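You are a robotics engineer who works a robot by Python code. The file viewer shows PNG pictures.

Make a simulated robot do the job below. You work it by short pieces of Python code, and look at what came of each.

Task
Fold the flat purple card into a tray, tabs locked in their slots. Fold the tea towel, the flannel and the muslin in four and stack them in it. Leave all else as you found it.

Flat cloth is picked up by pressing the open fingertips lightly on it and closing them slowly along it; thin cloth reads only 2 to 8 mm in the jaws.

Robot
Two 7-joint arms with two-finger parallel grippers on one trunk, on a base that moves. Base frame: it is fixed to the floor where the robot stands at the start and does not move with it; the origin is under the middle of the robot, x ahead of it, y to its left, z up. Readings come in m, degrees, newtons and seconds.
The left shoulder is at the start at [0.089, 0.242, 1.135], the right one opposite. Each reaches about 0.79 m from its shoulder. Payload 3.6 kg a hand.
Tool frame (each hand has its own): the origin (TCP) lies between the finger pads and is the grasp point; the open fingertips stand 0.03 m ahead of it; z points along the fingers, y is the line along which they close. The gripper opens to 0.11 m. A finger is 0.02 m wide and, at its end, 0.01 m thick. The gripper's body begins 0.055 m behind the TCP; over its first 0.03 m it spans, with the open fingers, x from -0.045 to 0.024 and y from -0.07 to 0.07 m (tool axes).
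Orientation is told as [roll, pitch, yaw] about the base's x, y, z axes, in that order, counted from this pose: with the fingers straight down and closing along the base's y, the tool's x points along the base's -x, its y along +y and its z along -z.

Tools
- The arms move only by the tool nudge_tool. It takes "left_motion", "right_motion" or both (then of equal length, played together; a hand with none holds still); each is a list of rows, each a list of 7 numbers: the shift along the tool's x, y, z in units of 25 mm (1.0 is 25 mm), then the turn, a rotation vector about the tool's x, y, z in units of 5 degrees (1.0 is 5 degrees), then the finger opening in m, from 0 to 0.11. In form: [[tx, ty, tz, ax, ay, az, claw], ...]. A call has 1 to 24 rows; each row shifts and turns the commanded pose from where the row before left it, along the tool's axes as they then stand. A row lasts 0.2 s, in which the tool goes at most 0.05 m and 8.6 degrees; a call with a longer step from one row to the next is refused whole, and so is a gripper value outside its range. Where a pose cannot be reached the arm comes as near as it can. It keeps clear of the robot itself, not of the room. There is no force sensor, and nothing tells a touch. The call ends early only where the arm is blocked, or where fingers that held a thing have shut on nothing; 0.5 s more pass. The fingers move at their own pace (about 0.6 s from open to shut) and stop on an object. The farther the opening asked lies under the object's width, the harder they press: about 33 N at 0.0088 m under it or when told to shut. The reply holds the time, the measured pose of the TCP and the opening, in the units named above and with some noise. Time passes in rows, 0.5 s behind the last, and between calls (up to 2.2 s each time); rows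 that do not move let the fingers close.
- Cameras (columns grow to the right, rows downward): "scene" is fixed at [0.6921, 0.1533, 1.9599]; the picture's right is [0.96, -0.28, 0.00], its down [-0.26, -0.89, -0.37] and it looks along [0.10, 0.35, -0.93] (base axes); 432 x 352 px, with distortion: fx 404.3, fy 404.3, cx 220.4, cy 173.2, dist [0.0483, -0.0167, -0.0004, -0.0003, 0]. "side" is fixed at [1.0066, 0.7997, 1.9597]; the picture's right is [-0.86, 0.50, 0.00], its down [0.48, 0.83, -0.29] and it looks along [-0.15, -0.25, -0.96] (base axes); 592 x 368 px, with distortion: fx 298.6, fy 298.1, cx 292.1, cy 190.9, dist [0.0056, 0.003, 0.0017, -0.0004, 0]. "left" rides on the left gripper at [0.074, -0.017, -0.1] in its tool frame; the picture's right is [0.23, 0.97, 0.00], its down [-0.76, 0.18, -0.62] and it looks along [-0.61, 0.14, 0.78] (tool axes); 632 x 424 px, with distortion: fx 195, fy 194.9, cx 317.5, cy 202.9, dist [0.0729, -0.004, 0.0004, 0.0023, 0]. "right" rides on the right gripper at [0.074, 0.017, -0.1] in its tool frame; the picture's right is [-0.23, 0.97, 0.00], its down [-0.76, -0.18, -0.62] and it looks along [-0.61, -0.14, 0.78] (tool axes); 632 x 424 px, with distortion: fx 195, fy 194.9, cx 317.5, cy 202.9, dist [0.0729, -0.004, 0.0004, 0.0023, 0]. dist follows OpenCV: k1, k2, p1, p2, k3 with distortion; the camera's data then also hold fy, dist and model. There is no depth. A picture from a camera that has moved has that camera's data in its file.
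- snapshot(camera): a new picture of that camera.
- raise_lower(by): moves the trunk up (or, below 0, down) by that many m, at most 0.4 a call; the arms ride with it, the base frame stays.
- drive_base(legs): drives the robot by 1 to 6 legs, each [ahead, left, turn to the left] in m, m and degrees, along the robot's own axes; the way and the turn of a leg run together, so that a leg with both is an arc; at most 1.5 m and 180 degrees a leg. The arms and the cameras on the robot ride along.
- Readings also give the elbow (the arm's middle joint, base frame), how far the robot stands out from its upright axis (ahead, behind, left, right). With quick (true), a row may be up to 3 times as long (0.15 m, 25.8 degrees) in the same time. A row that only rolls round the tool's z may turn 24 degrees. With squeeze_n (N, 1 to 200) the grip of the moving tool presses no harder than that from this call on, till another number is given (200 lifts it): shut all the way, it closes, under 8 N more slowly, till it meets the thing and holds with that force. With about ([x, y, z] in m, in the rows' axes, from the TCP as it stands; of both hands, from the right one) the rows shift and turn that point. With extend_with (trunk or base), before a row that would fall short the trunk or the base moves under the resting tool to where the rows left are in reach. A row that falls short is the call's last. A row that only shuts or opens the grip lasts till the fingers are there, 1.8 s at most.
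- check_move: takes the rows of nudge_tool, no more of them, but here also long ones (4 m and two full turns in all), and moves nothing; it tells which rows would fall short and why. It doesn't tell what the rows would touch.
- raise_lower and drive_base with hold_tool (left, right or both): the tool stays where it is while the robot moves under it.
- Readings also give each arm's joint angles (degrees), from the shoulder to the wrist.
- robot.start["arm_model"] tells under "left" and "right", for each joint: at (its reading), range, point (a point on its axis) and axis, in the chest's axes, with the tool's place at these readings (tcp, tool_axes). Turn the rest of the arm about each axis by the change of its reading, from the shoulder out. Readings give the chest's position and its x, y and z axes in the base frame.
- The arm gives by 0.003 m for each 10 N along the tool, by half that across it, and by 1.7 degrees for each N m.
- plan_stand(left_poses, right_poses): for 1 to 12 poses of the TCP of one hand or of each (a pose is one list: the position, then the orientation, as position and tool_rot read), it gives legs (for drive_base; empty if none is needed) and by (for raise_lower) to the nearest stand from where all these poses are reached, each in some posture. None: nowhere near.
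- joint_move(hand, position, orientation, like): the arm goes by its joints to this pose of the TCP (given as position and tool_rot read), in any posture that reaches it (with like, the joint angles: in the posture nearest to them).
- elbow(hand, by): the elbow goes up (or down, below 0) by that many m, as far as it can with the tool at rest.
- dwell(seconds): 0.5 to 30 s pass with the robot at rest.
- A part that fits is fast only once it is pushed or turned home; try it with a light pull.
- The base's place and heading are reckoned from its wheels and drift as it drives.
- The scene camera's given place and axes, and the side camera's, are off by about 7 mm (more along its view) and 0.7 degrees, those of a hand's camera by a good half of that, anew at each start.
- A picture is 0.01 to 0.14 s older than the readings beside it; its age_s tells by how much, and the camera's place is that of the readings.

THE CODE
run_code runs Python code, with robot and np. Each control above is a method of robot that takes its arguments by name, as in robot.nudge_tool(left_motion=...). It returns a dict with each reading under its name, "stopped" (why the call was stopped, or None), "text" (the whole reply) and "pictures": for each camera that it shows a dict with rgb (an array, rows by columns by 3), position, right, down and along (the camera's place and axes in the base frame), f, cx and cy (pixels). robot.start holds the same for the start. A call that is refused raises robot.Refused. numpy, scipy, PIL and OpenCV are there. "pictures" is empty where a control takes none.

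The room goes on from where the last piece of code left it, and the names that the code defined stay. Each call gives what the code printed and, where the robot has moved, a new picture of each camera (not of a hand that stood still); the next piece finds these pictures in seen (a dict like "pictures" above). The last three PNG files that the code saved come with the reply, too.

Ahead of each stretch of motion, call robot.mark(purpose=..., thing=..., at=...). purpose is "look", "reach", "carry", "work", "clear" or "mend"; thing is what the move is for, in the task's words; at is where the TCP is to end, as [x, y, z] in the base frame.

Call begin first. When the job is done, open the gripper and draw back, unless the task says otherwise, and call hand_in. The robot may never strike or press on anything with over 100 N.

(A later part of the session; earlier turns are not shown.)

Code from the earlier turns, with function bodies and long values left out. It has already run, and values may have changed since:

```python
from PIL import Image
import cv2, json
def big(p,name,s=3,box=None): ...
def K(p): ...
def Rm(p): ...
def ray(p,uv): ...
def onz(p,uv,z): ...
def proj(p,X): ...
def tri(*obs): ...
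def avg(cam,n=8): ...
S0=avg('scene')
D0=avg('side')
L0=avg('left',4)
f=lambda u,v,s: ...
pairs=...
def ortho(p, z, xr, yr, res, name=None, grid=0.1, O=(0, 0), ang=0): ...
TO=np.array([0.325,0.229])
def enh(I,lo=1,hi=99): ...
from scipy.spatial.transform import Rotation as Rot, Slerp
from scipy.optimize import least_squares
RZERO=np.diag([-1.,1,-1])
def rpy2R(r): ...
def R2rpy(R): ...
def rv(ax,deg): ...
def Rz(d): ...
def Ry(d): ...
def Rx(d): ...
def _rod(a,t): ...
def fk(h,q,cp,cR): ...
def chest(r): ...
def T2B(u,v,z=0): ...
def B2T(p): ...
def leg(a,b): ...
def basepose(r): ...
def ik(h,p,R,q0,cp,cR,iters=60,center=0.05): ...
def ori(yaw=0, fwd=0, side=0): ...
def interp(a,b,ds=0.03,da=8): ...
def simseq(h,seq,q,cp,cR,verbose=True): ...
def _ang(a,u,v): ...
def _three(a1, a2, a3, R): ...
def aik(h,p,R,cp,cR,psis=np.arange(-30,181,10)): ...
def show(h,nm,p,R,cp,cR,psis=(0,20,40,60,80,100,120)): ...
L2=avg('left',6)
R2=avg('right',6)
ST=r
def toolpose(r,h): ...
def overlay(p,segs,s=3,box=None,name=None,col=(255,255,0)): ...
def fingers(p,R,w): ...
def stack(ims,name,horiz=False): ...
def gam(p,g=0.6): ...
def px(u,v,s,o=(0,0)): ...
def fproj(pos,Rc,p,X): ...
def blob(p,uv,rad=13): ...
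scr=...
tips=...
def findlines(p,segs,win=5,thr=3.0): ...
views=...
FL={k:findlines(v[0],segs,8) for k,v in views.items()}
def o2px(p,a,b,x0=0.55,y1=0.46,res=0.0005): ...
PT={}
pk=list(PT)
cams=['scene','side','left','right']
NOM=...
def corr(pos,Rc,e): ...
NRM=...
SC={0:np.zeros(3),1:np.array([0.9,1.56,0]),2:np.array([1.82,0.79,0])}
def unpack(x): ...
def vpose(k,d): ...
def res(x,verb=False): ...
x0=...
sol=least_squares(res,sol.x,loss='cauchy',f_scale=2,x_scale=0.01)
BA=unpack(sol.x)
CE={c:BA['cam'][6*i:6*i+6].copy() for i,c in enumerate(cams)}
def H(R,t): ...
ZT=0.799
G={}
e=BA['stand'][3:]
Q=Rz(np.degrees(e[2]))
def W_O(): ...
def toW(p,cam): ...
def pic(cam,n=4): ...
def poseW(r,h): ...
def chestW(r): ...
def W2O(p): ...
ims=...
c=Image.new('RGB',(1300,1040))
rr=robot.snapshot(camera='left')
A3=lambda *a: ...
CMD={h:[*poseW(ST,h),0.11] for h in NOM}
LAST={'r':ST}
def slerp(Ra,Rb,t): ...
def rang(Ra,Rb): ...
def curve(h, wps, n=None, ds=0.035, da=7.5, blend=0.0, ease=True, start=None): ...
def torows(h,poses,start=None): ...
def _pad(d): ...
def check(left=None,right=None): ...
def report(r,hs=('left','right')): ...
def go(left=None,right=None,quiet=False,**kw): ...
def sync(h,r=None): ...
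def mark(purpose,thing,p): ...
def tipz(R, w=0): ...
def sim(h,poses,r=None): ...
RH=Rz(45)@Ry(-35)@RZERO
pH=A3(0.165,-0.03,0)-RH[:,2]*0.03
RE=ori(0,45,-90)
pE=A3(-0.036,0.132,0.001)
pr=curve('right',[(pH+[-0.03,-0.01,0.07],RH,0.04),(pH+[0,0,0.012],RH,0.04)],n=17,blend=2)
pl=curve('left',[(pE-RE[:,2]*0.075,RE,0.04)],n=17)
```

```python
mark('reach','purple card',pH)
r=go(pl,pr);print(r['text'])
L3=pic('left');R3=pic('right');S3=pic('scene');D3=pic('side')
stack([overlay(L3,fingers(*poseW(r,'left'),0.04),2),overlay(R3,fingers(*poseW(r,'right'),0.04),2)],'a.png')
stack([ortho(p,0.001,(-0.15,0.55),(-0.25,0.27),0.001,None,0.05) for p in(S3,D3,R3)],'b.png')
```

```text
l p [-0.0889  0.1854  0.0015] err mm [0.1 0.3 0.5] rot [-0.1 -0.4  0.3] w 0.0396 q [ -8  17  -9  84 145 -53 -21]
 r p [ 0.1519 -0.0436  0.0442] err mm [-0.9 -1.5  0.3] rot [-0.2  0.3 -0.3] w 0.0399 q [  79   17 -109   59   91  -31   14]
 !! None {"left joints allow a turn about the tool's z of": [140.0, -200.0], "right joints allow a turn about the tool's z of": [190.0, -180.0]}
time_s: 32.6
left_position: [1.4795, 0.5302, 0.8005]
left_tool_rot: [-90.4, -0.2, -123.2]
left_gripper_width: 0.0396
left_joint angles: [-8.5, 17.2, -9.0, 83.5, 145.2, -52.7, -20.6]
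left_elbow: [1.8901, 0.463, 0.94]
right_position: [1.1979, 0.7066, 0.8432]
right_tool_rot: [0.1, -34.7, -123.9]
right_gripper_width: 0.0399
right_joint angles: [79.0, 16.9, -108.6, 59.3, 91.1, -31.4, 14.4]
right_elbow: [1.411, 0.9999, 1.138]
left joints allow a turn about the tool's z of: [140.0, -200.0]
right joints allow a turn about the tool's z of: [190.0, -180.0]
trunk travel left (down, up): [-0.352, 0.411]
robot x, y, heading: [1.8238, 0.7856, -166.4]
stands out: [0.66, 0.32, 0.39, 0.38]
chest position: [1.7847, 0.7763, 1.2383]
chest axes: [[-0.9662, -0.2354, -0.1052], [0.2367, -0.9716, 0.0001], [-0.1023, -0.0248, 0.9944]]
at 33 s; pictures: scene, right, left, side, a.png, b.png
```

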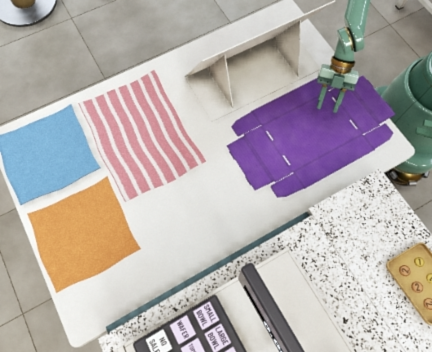

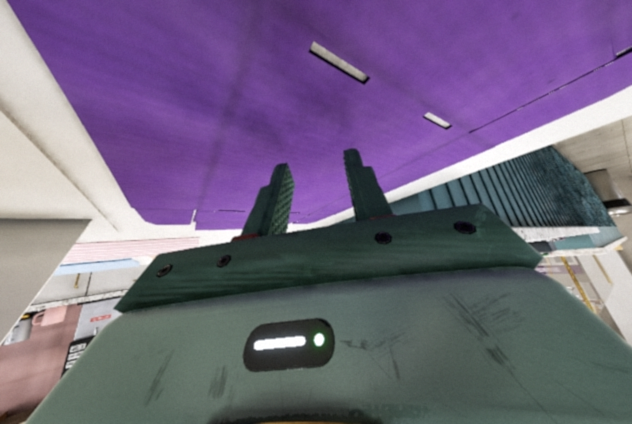

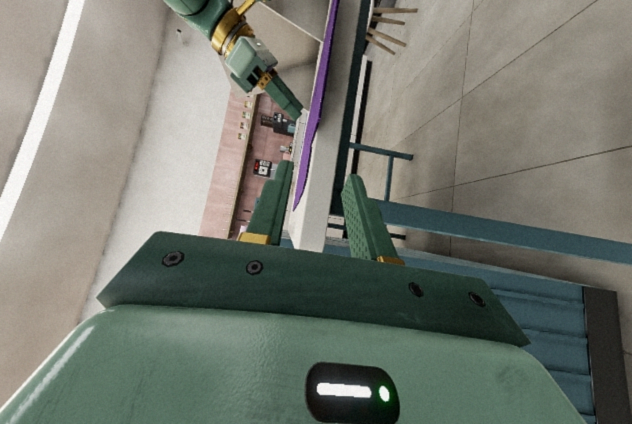

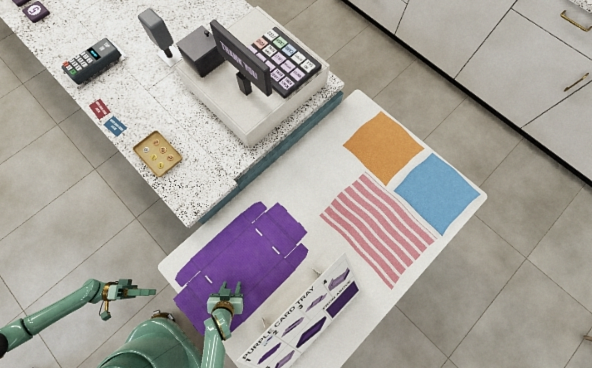

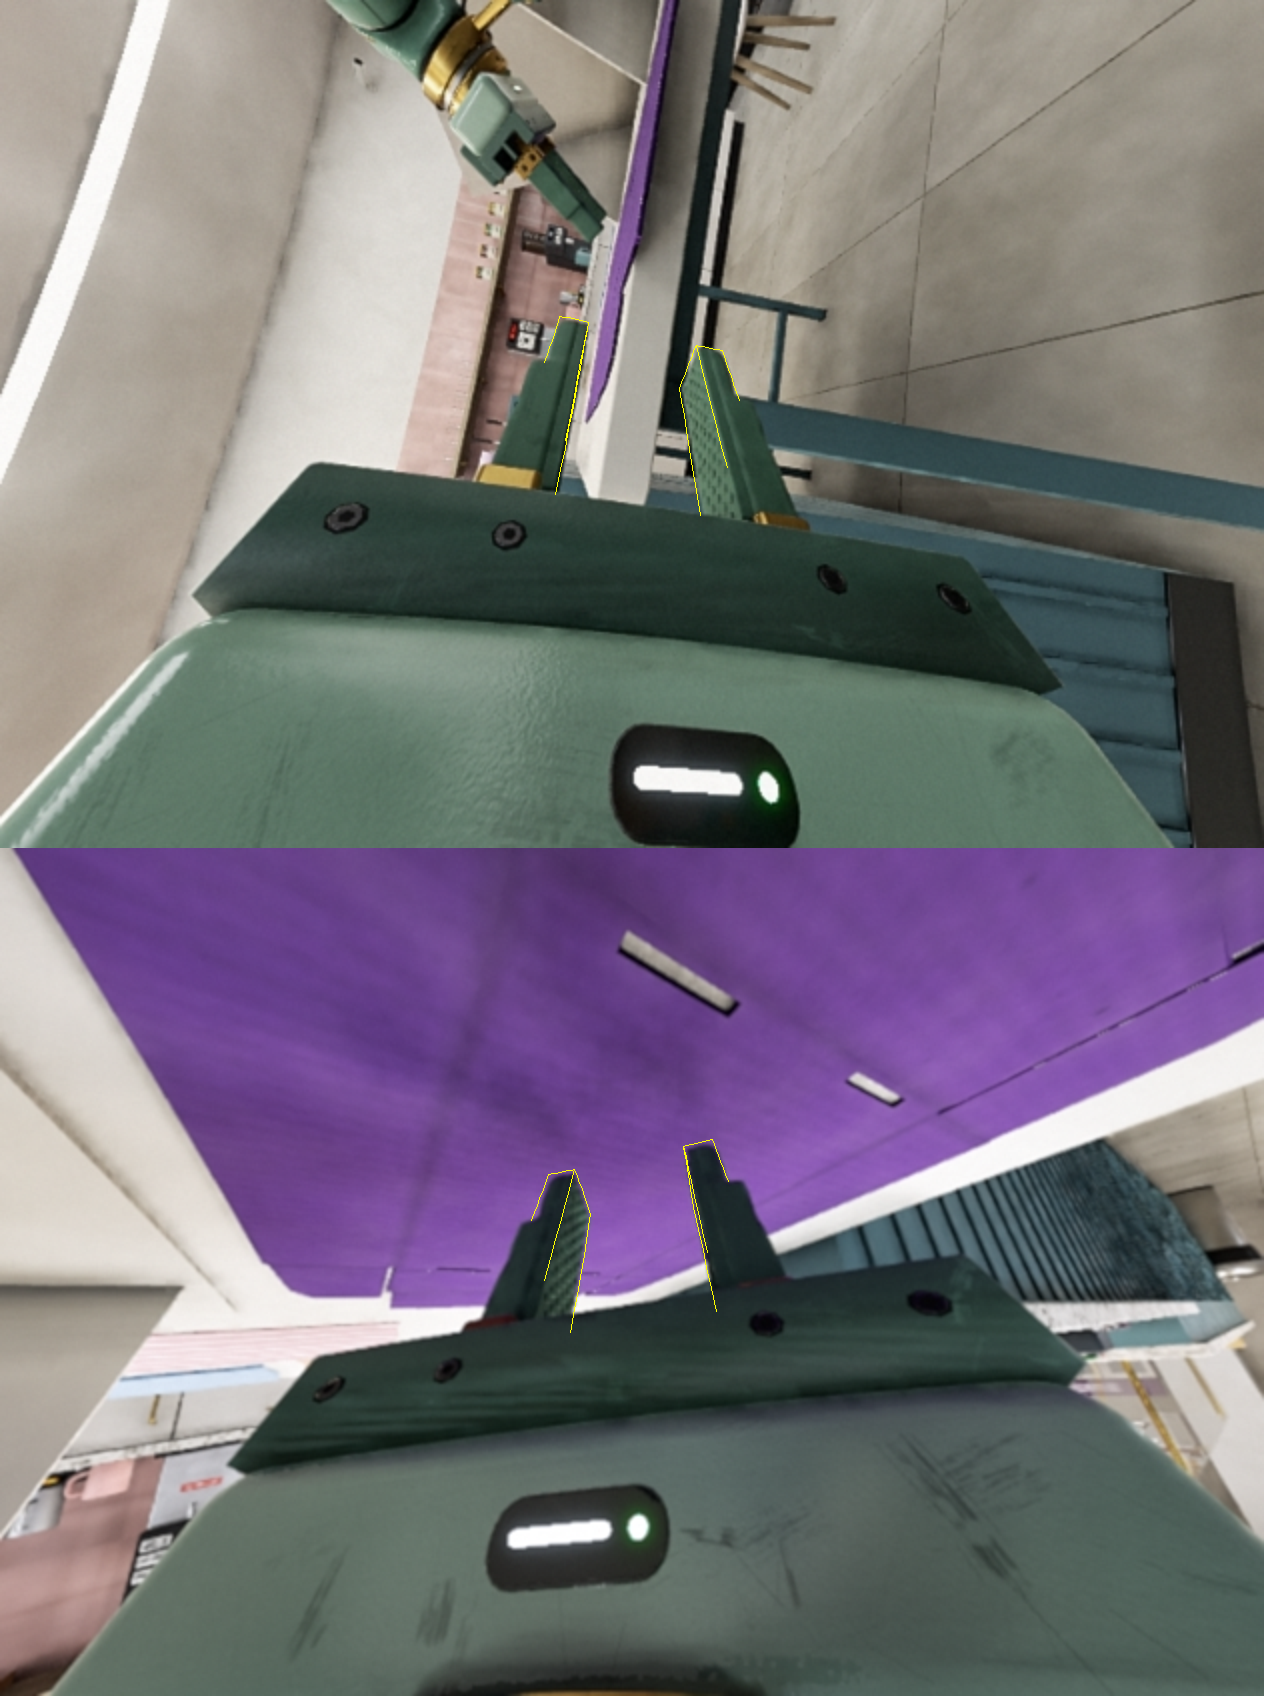

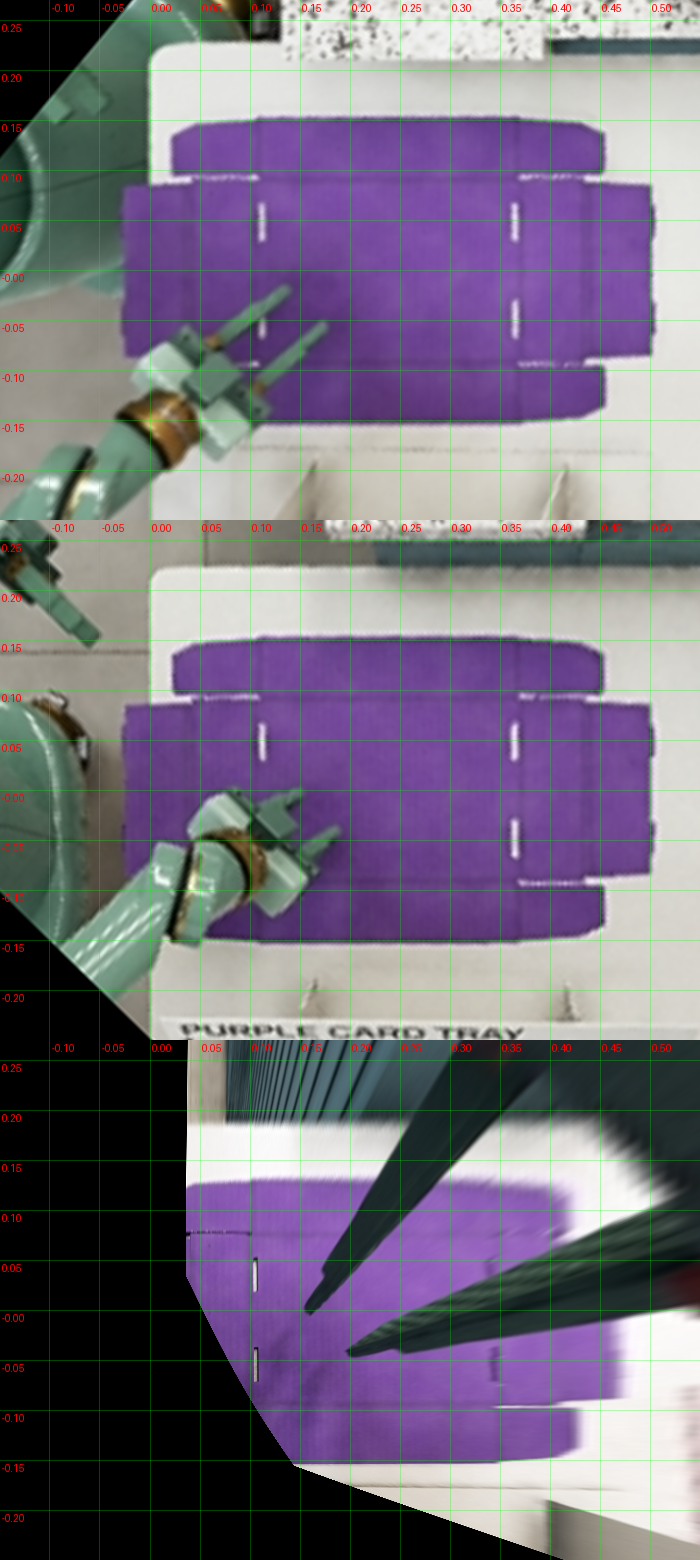

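```python
ST_keys=set(r.keys())|set(ST.keys())
def report(r,hs=('left','right')):
    for h in hs:
        p,R=poseW(r,h);print(' %s p'%h[0],p.round(4),'err mm',((p-CMD[h][0])*1000).round(1),'rot',np.degrees(Rot.from_matrix(R@CMD[h][1].T).as_rotvec()).round(1),'w %.4f'%r[h+'_gripper_width'],'q',np.round(r[h+'_joint angles']).astype(int))
    ex={k:v for k,v in r.items() if k not in ST_keys}
    if ex or r['stopped']:print(' !!',r['stopped'],ex)
CA,CB,CEH,CH=0.1335,0.0915,0.130,0.0615
def hinge(p,ax,deg): R=rv(ax,deg) if deg else np.eye(3);p=A3(p);return H(R,p-R@p)
def boxT(s):
    B=H(Rz(s.get('yaw',0))@Ry(s.get('pitch',0))@Rx(s.get('roll',0)),[s['x'],s['y'],s['z']]);T={'base':B}
    for n,sy in(('L',1),('R',-1)):
        T['w'+n]=B@hinge((0,sy*CB,0),(sy,0,0),s.get('w'+n,0))
        for m,sx in(('N',-1),('F',1)):T['e'+n+m]=T['w'+n]@hinge((sx*CEH,0,0),(0,-sx,0),s.get('e'+n+m,0))
    for m,sx in(('N',-1),('F',1)):
        T['o'+m]=B@hinge((sx*CA,0,0),(0,-sx,0),s.get('o'+m,0))
        T['s'+m]=T['o'+m]@hinge((sx*0.196,0,0),(0,-sx,0),s.get('s'+m,0))
        T['i'+m]=T['s'+m]@hinge((sx*0.203,0,0),(0,-sx,0),s.get('i'+m,0))
    return T
OUT=[('base',[(CA,CB),(CA,-CB),(-CA,-CB),(-CA,CB),(CA,CB)])]
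for n,sy in(('L',1),('R',-1)):
    OUT.append(('w'+n,[(CEH,sy*CB),(CEH,sy*.153),(-CEH,sy*.153),(-CEH,sy*CB)]))
    for m,sx in(('N',-1),('F',1)):
        OUT.append(('e'+n+m,[(sx*x,sy*y) for x,y in[(CEH,.0955),(.2165,.097),(.2165,.135),(.193,.1475),(CEH,.151)]]))
        OUT.append(('base',[(sx*x,sy*y) for x,y in[(.1243,.03),(.1287,.03),(.1287,.067),(.1243,.067),(.1243,.03)]]))
for m,sx in(('N',-1),('F',1)):
    OUT.append(('o'+m,[(sx*x,y) for x,y in[(CA,.0925),(.196,.0925),(.196,-.0925),(CA,-.0925)]]))
    OUT.append(('i'+m,[(sx*x,y) for x,y in[(.203,.089),(.2635,.086),(.2635,.064),(.266,.063),(.266,.034),(.2635,.033),(.2635,-.033),(.266,-.034),(.266,-.063),(.2635,-.064),(.2635,-.086),(.203,-.089),(.203,.089)]]))
def bp(s,n,x,y,z=0): return (boxT(s)[n]@[x,y,z,1])[:3]
def boxsegs(s):
    T=boxT(s);return [np.array([(T[n]@[x,y,0,1])[:3] for x,y in pl]) for n,pl in OUT]
def fitbox(s,free,obs,verb=True):
    def f(x):
        t=dict(s,**dict(zip(free,x)));return np.concatenate([proj(p,bp(t,*q))[0]-uv for p,q,uv in obs])
    so=least_squares(f,[s.get(k,0) for k in free],x_scale=[0.001 if k in'xyz' else 1 for k in free],diff_step=None)
    if verb:print({k:round(float(v),4) for k,v in zip(free,so.x)},'res',so.fun.round(1))
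    return dict(s,**dict(zip(free,map(float,so.x))))
BX=dict(x=0.2375,y=0,z=0.001,yaw=0)
sR=fitbox(BX,['x','y','z','yaw'],[(R3,('base',-.1265,-.0485),px(679,124,2)),(R3,('base',-.1265,.0485),px(874,241,2)),(R3,('base',-.130,.094),px(939,264,2)),(R3,('eRF',.2165,-.135),px(297,448,2)),(R3,('iF',.2635,-.086),px(392,459,2))])
overlay(gam(R3),boxsegs(sR),4,(290,20,632,180),'a.png')
overlay(gam(R3),boxsegs(sR),4,(0,0,330,250),'b.png')
overlay(gam(L3),boxsegs(BX)+[[(0,-.45,0),(0,.2,0)]],6,(230,0,400,250),'c.png')
```

```text
{'x': 0.2339, 'y': -0.0053, 'z': -0.0042, 'yaw': -0.2563} res [-0.2 -1.4  0.5  0.4 -0.8  1.4  5.   0.6 -5.1  0.8]
at 33 s; pictures: a.png, b.png, c.png
```

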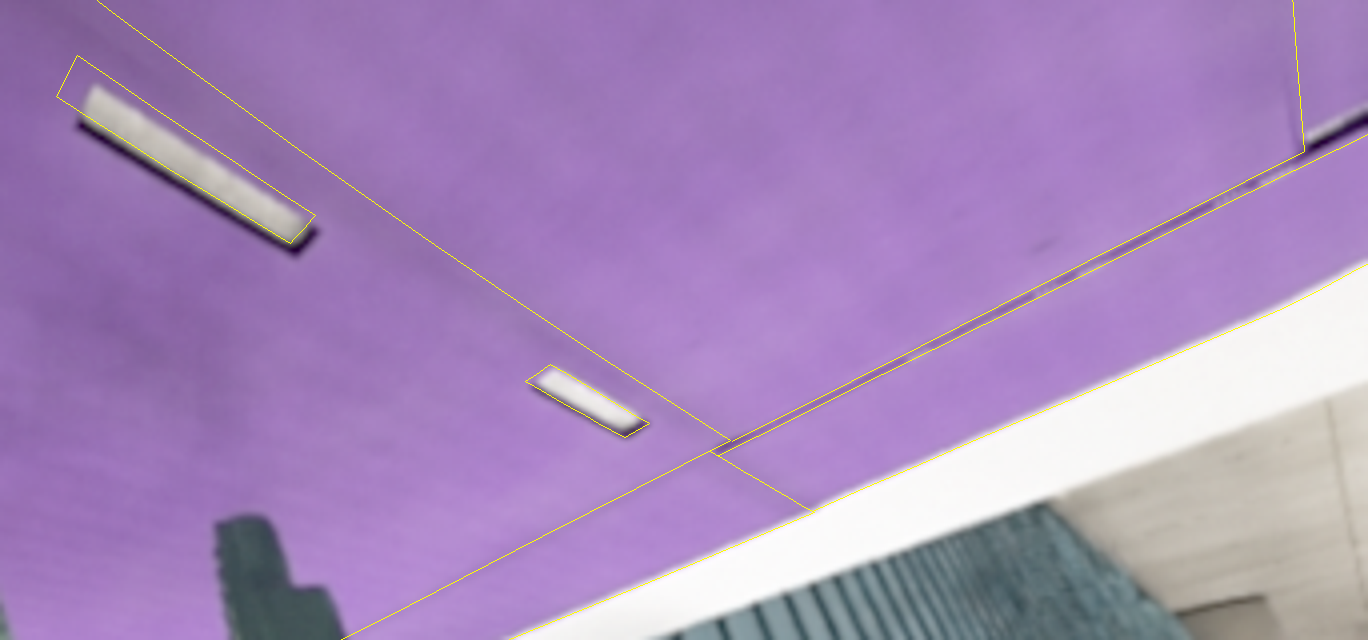

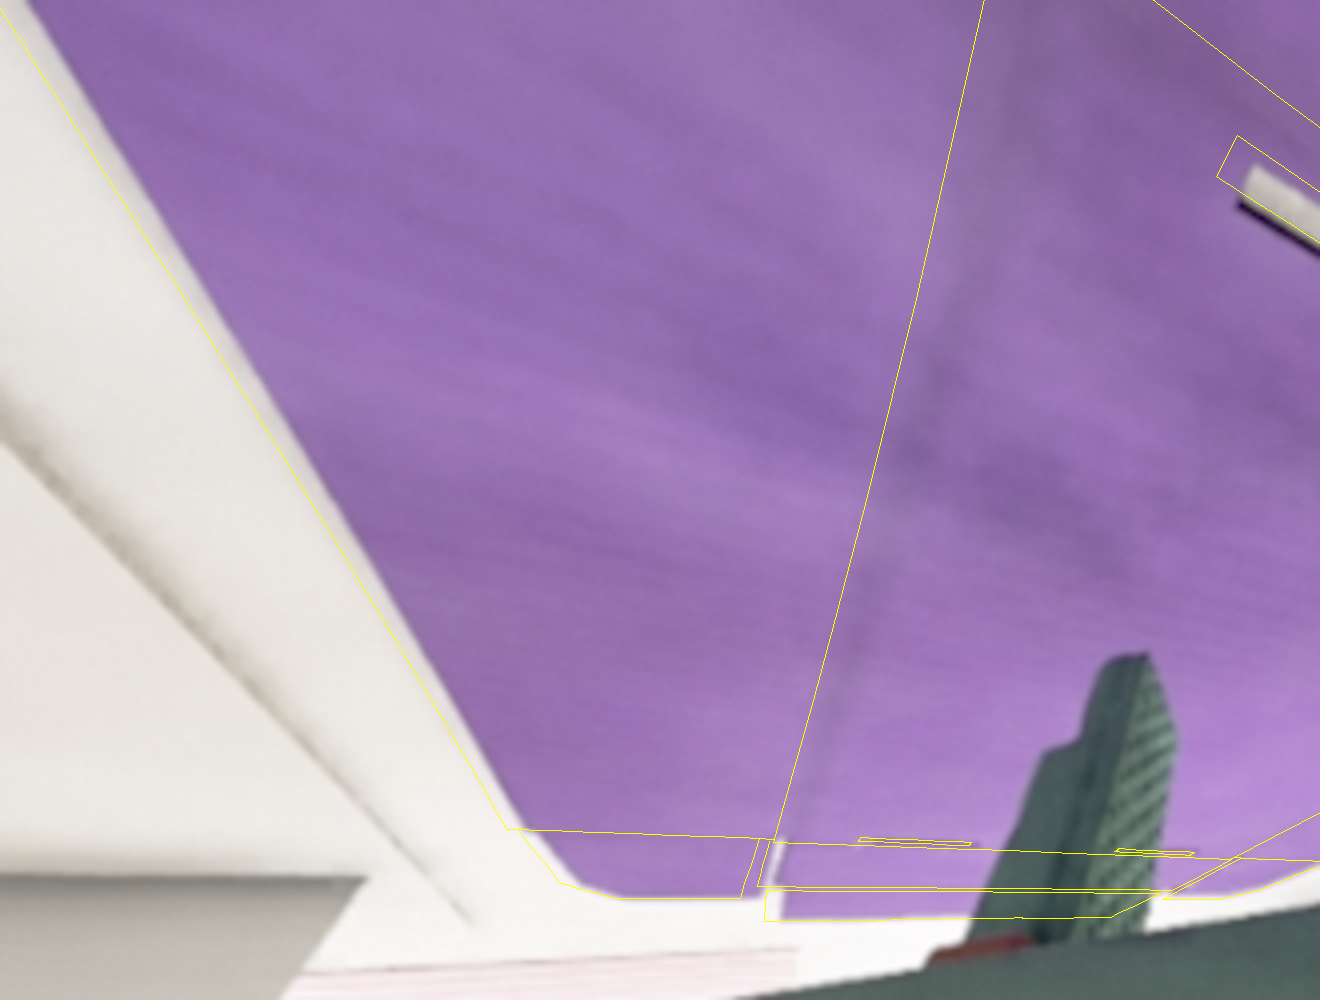

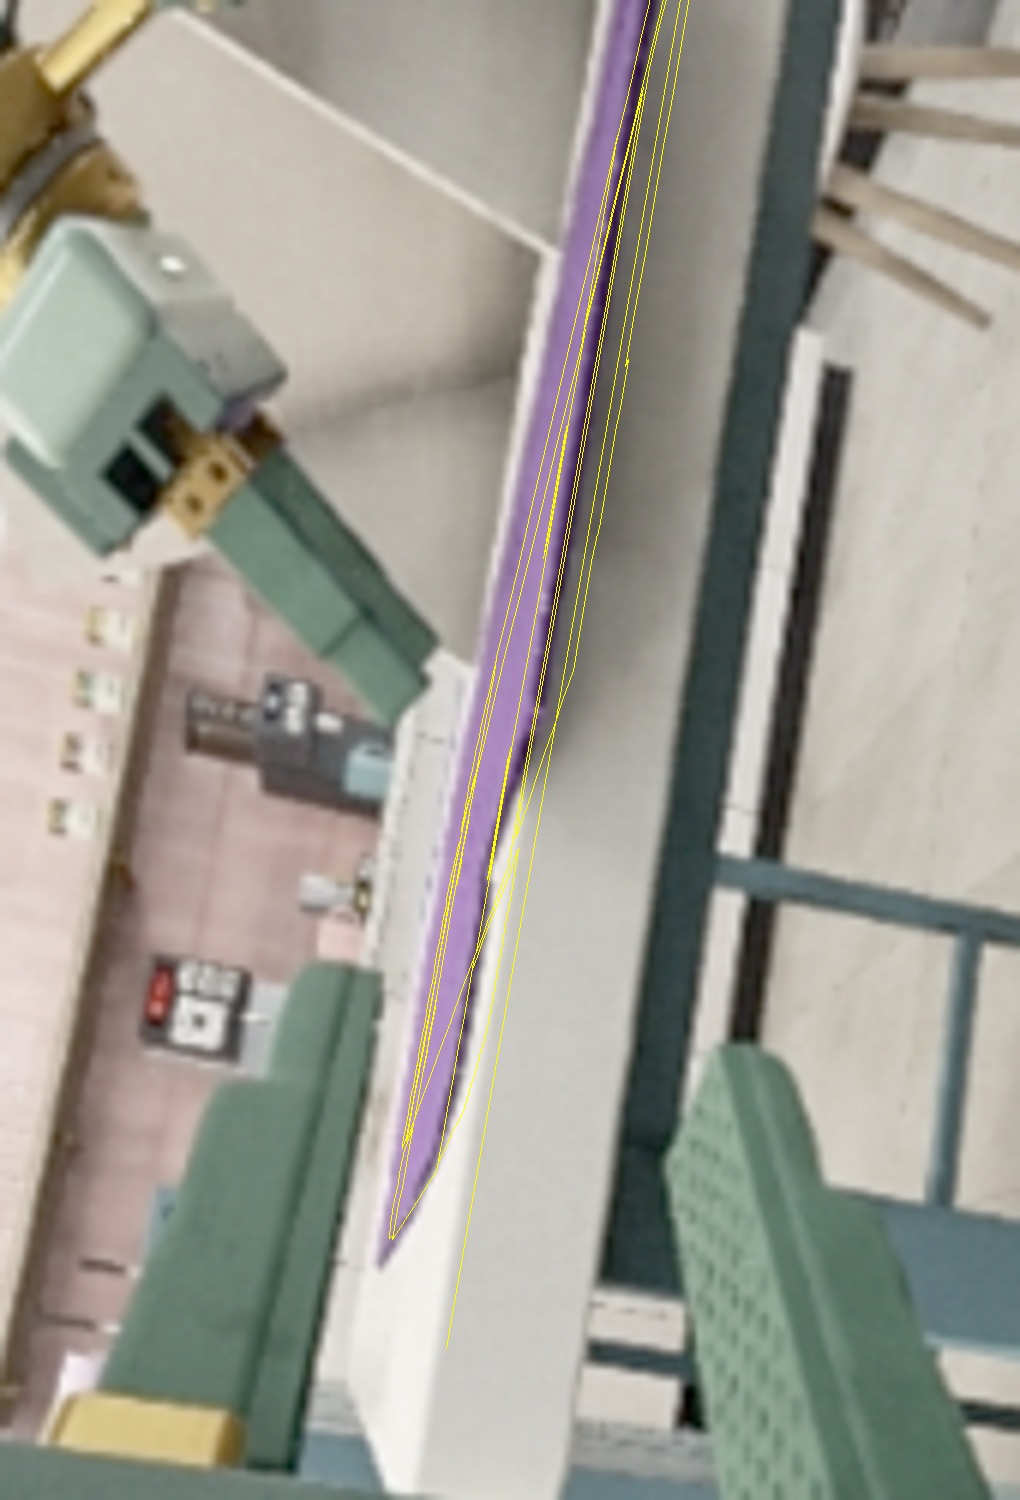

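```python
p1=pH+[0,0,-0.0075]
r=go(right=curve('right',[(p1,None,None)],n=4))
R4=pic('right');L4=pic('left')
overlay(gam(L4),[],6,(230,0,400,170),'a.png')
```

```text
r p [ 0.1518 -0.0433  0.0267] err mm [-1.  -1.1  2.3] rot [-0.1  0.1 -0.3] w 0.0399 q [  76   15 -108   55   92  -30   10]
at 34 s; pictures: scene, right, side, a.png
```

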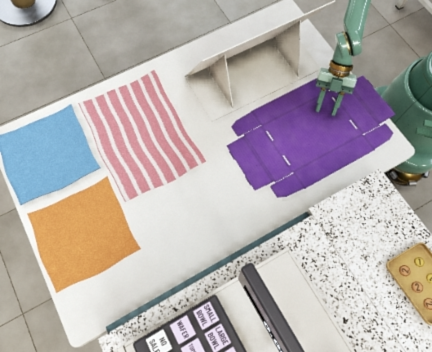

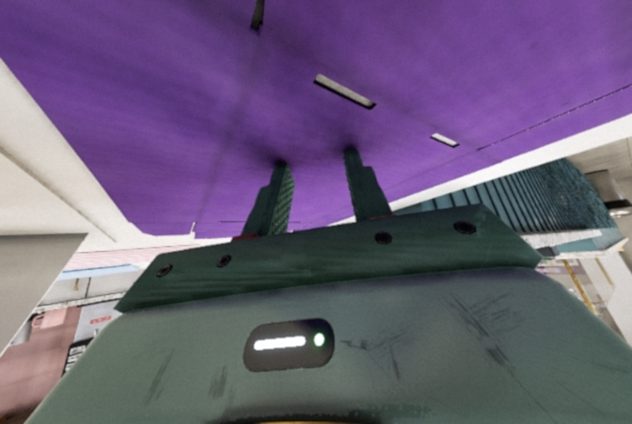

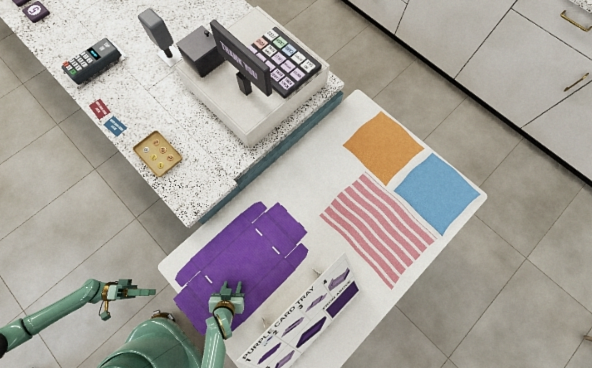

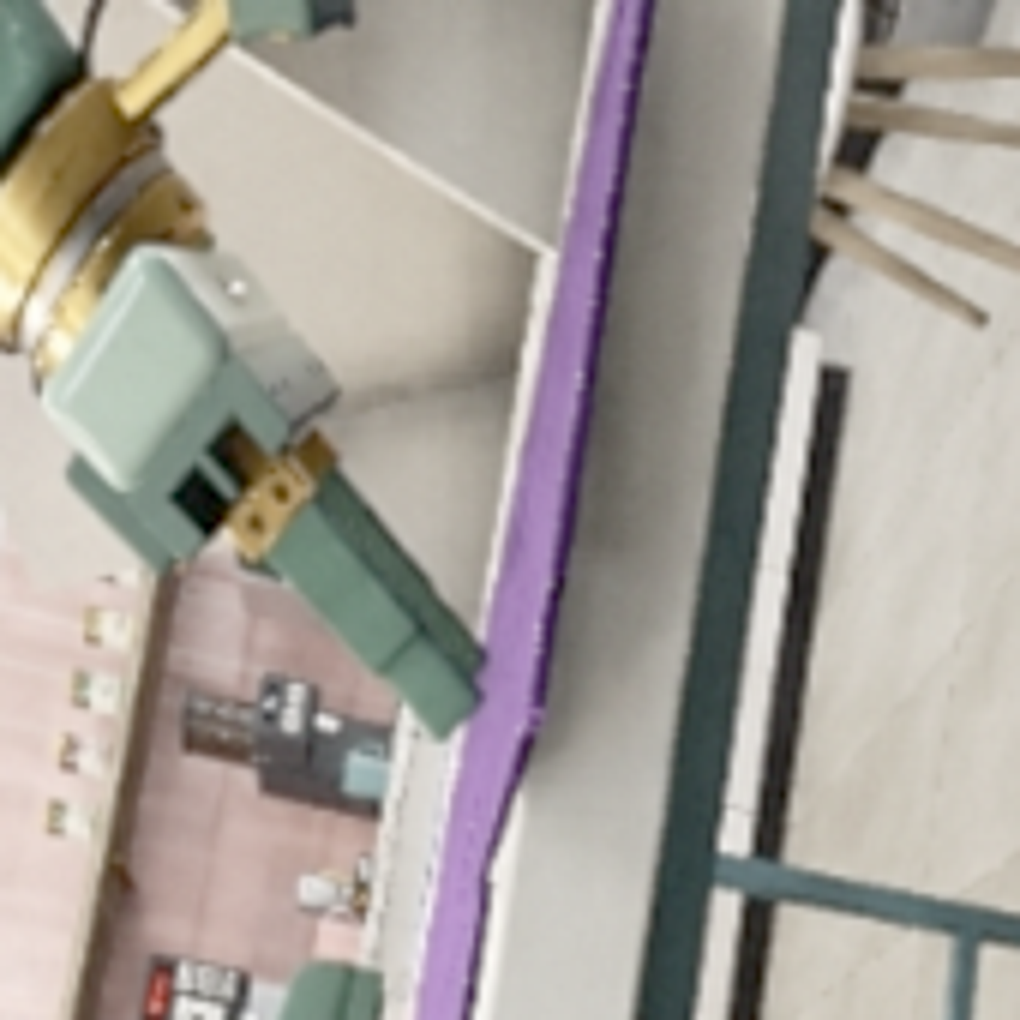

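```python
p2=p1+[-0.08,0.012,0.0003]
mark('work','purple card',p2)
r=go(right=curve('right',[(p2,None,None)],n=7))
R5=pic('right');L5=pic('left');S5=pic('scene');D5=pic('side')
BX=dict(x=0.2375-0.08,y=0.012,z=0.001,yaw=0)
def grid(ims,name,nc=2):
    w=max(i.width for i in ims);h=max(i.height for i in ims);c=Image.new('RGB',(w*nc,h*int(np.ceil(len(ims)/nc))))
    for i,im in enumerate(ims):c.paste(im,(w*(i%nc),h*(i//nc)))
    c.save(name)
def fixedviews(S,D,s,name='b.png',extra=[]):
    sg=(boxsegs(s) if s else [])+extra
    grid([overlay(gam(S,0.8),sg,4,(240,20,432,220)),overlay(gam(D,0.8),sg,5,(120,200,290,360))],name)
fixedviews(S5,D5,BX)
overlay(gam(L5),boxsegs(BX),5,(220,0,420,270),'a.png')
```

```text
r p [ 0.0729 -0.0316  0.0273] err mm [ 0.1 -1.5  2.6] rot [-0.1 -0.1 -0.3] w 0.0402 q [  76   24 -110   81   58  -35   50]
at 36 s; pictures: scene, right, side, b.png, a.png
```

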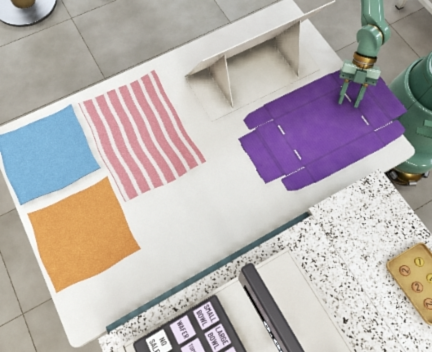

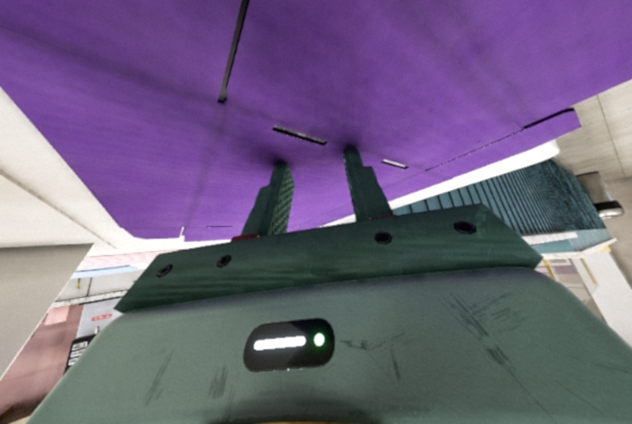

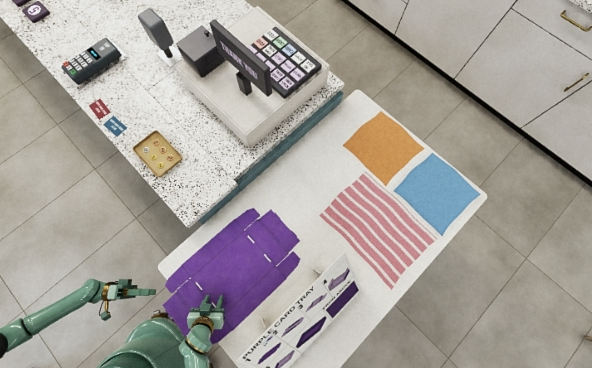

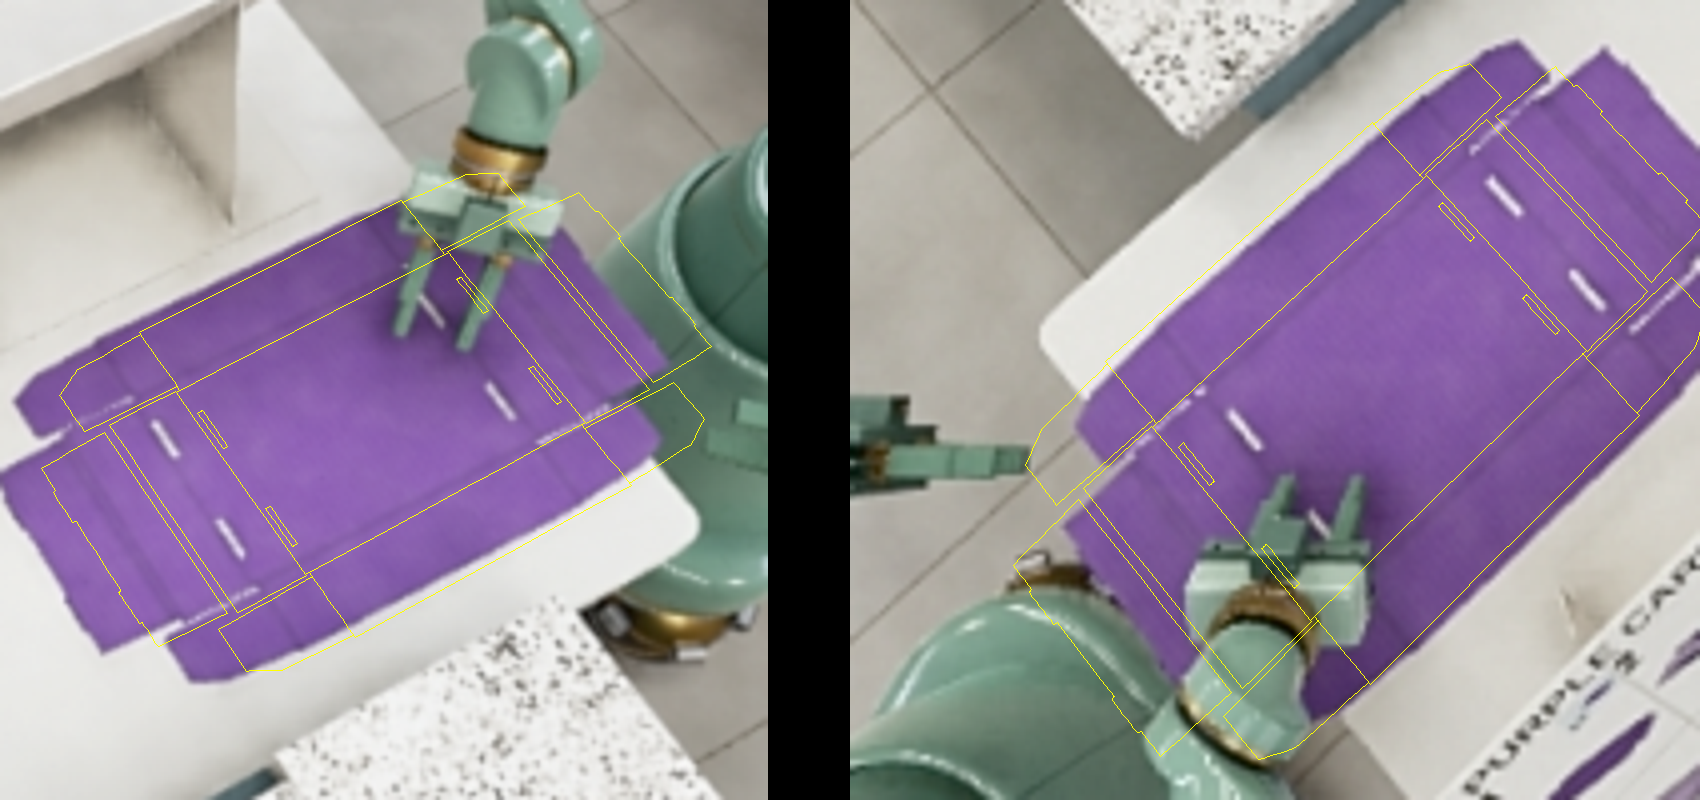

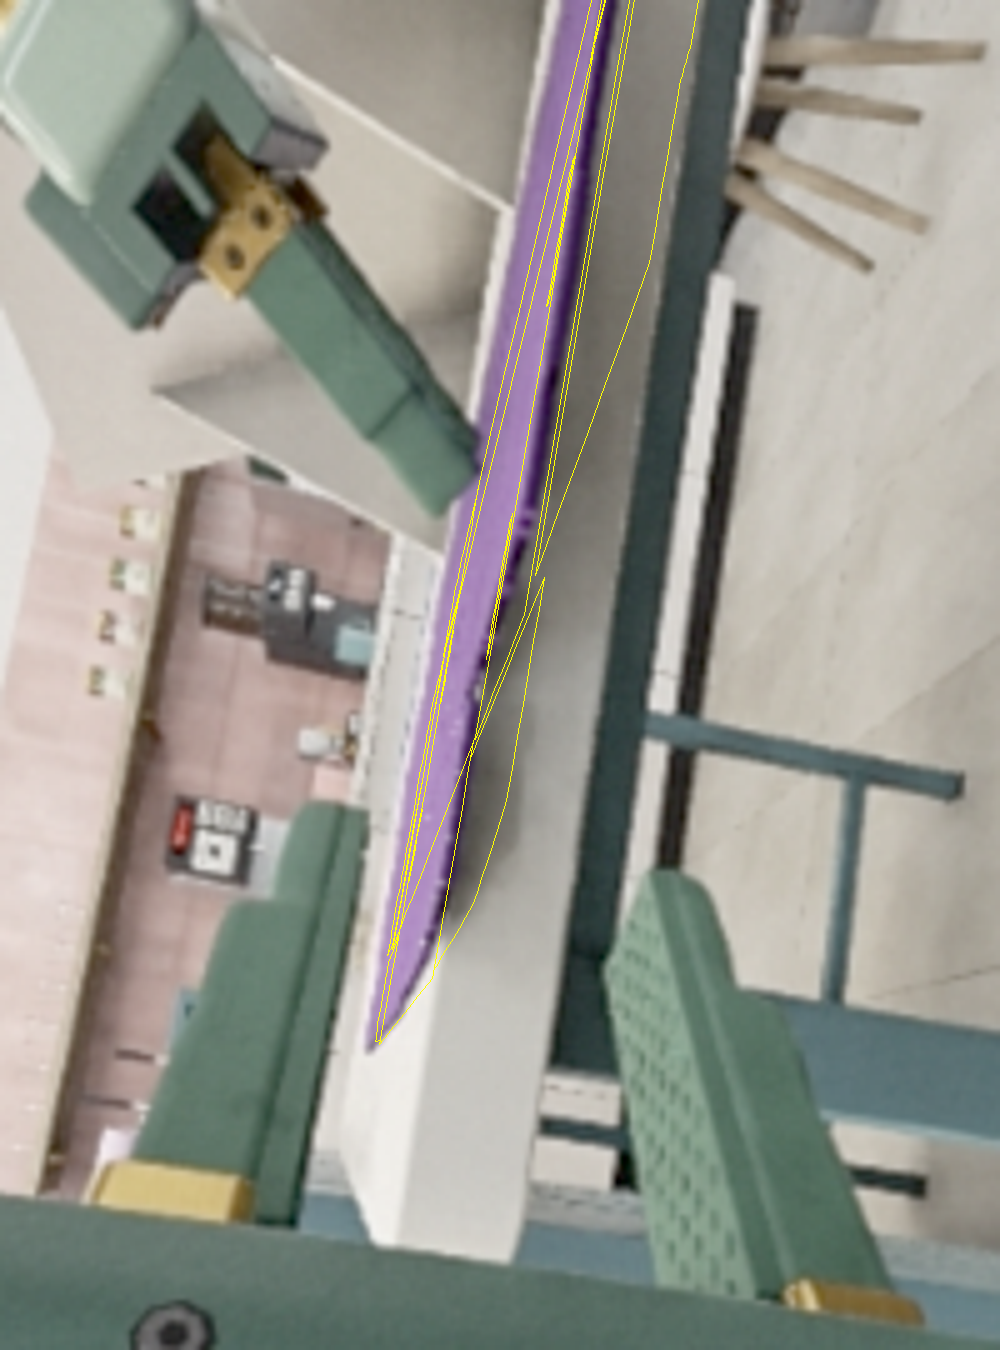

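```python
sp=lambda u,v:px(u,v,4,(240,20));dp=lambda u,v:px(u-850,v,5,(120,200))
BX=fitbox(BX,['x','y','yaw'],[(S5,('base',.1265,-.0485),sp(166,440)),(S5,('base',.1265,.0485),sp(231,539)),(S5,('base',-.1265,.0485),sp(501,401)),(D5,('base',.1265,.0485),dp(1504,196)),(D5,('base',.1265,-.0485),dp(1587,290)),(D5,('base',-.1265,.0485),dp(1245,430))])
r=LAST['r']
fixedviews(S5,D5,BX,extra=fingers(*poseW(r,'left'),0.04)+fingers(*poseW(r,'right'),0.04))
overlay(gam(L5),boxsegs(dict(BX,z=0.003)),5,(220,0,420,270),'a.png')
overlay(gam(D5),boxsegs(BX)+fingers(*poseW(r,'left'),0.04),14,(115,265,195,325),'c.png')
```

```text
{'x': 0.1962, 'y': 0.0039, 'yaw': -1.1069} res [-0.1  0.   0.  -0.2 -0.2  0.1 -0.  -0.   0.  -0.1 -0.3  0.1]
at 36 s; pictures: b.png, a.png, c.png
```

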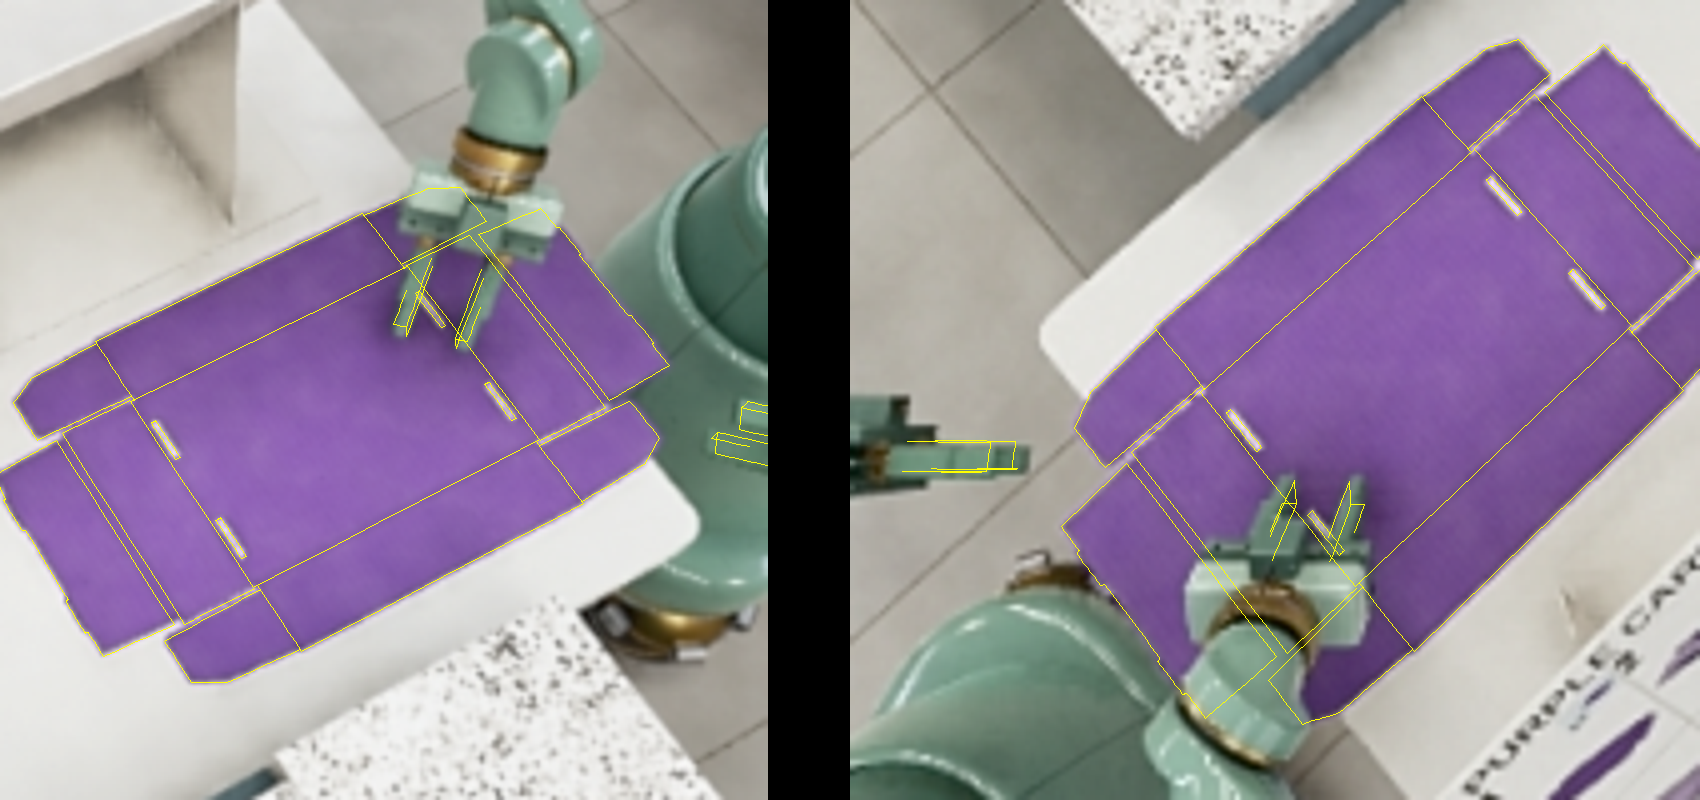

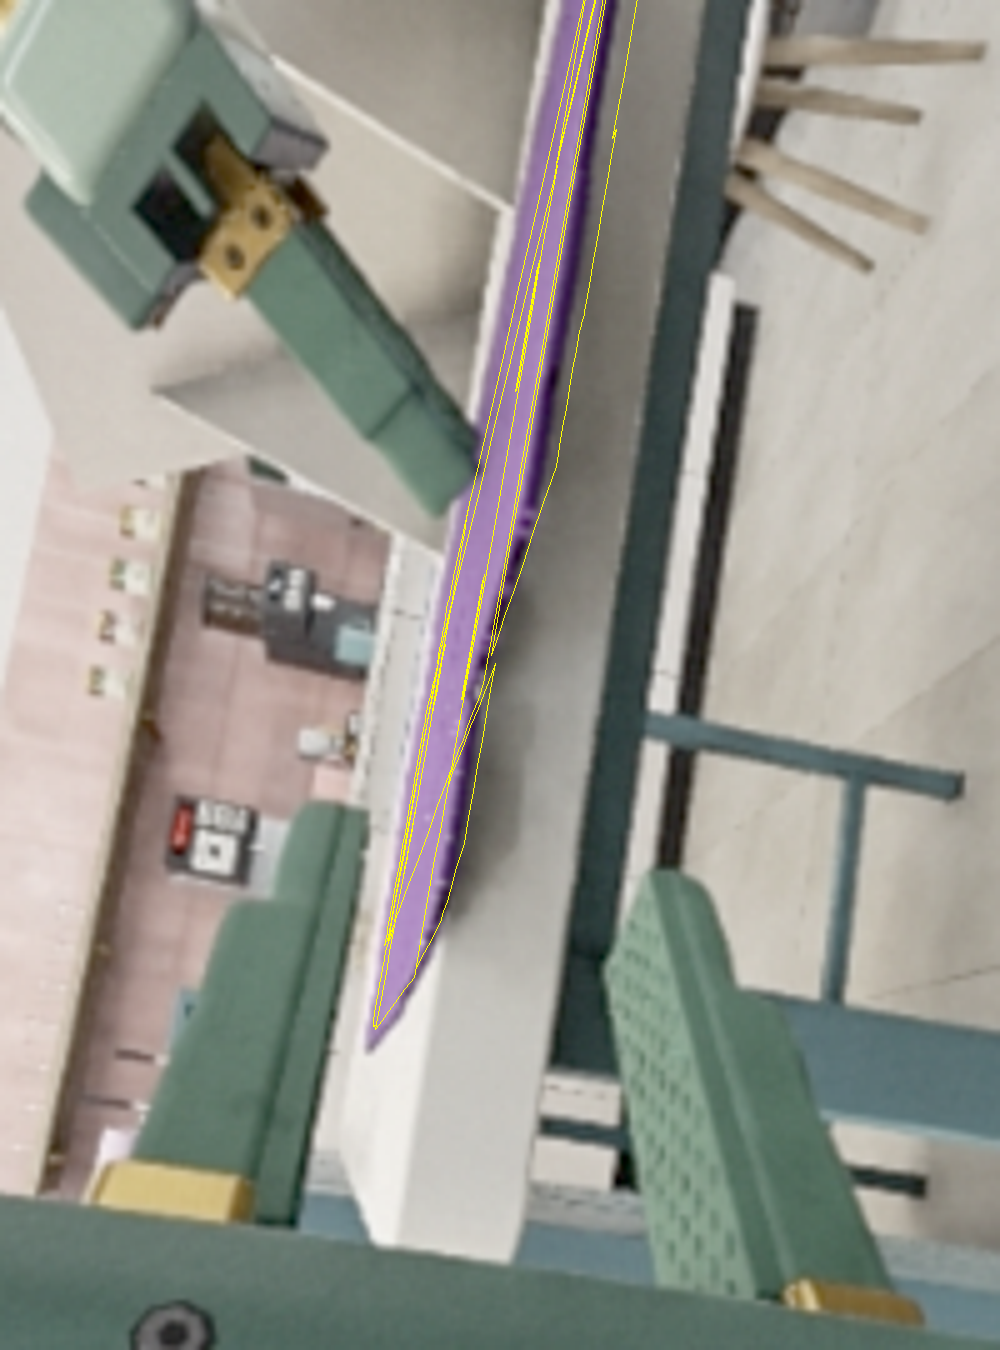

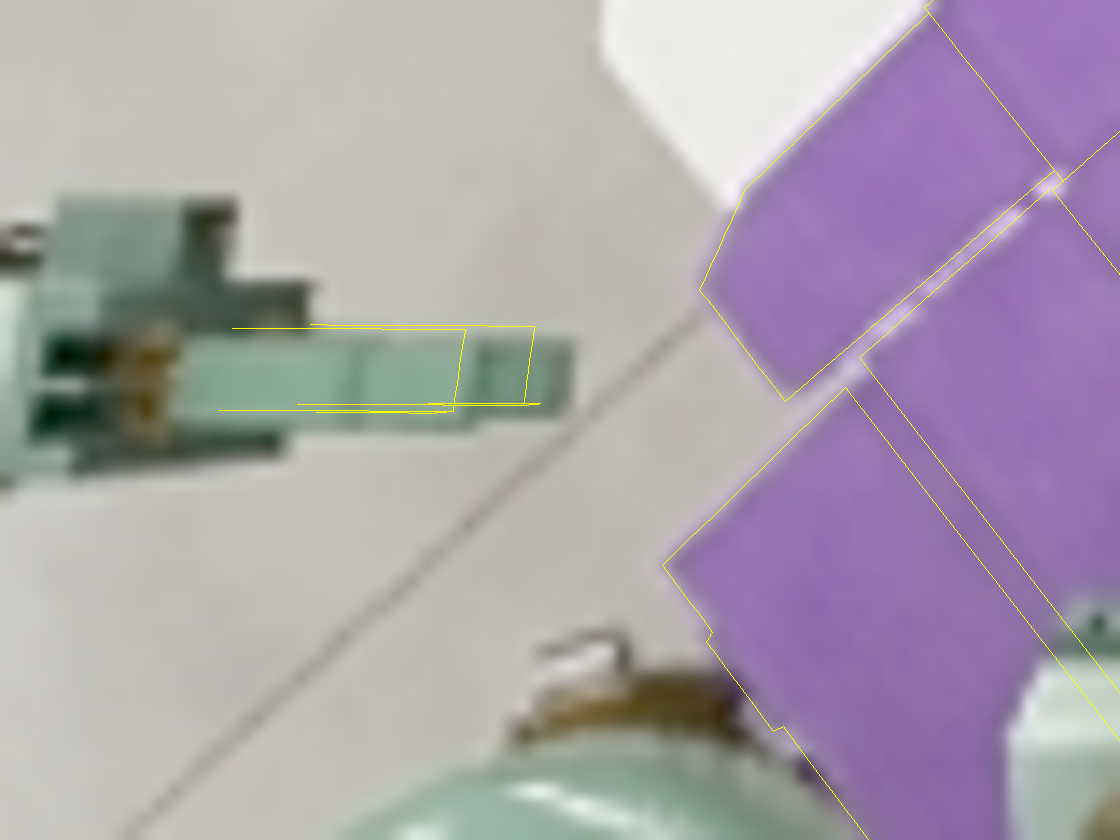

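```python
OFF={'left':np.zeros(3),'right':np.zeros(3)}
def setoff(h,new):
    new=A3(new);CMD[h][0]=CMD[h][0]+new-OFF[h];OFF[h]=new
def poseW(r,h):
    p,R=toolpose(r,h);M=W_O();return M[:3,:3]@p+M[:3,3]+OFF[h],M[:3,:3]@R
def toW(p,cam):
    pos,Rc=corr(np.array(p['position']),Rm(p),CE[cam]);M=W_O() if cam in NOM else np.linalg.inv(G['T_W'])
    q=dict(p);q['position']=M[:3,:3]@pos+M[:3,3]+OFF.get(cam,0);q['right'],q['down'],q['along']=Rc@M[:3,:3].T;q['cam']=cam;return q
setoff('left',(0.002,-0.006,-0.002));setoff('right',(0.003,0.004,0.004))
pa=A3(-0.033,0.138,0.001)
pl=curve('left',[(pa,RE,0.02)],n=6)
pl+=[[pa,RE,0.0]]*3
q=CMD['right'][0]
pr=curve('right',[(q+[0,0,0.008],None,None),(q+[0.012,0,0.012],None,None)],n=6)
mark('reach','purple card',pa)
r=go(pl,pr,squeeze_n=20)
L6=pic('left');D6=pic('side')
overlay(gam(L6),boxsegs(BX),5,(220,0,420,270),'a.png')
overlay(gam(D6),boxsegs(BX)+fingers(*poseW(r,'left'),0.002),12,(125,260,215,330),'c.png')
```

```text
l p [-0.032   0.1391  0.0032] err mm [1.  1.1 2.2] rot [-0.1 -0.6 -0.1] w 0.0018 q [  1  13 -13  77 140 -49 -20]
 r p [ 0.0873 -0.0277  0.0415] err mm [-0.5 -1.5  0.8] rot [-0.2  0.3 -0.2] w 0.0399 q [  79   23 -110   80   63  -35   46]
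at 39 s; pictures: scene, right, left, side, a.png, c.png
```

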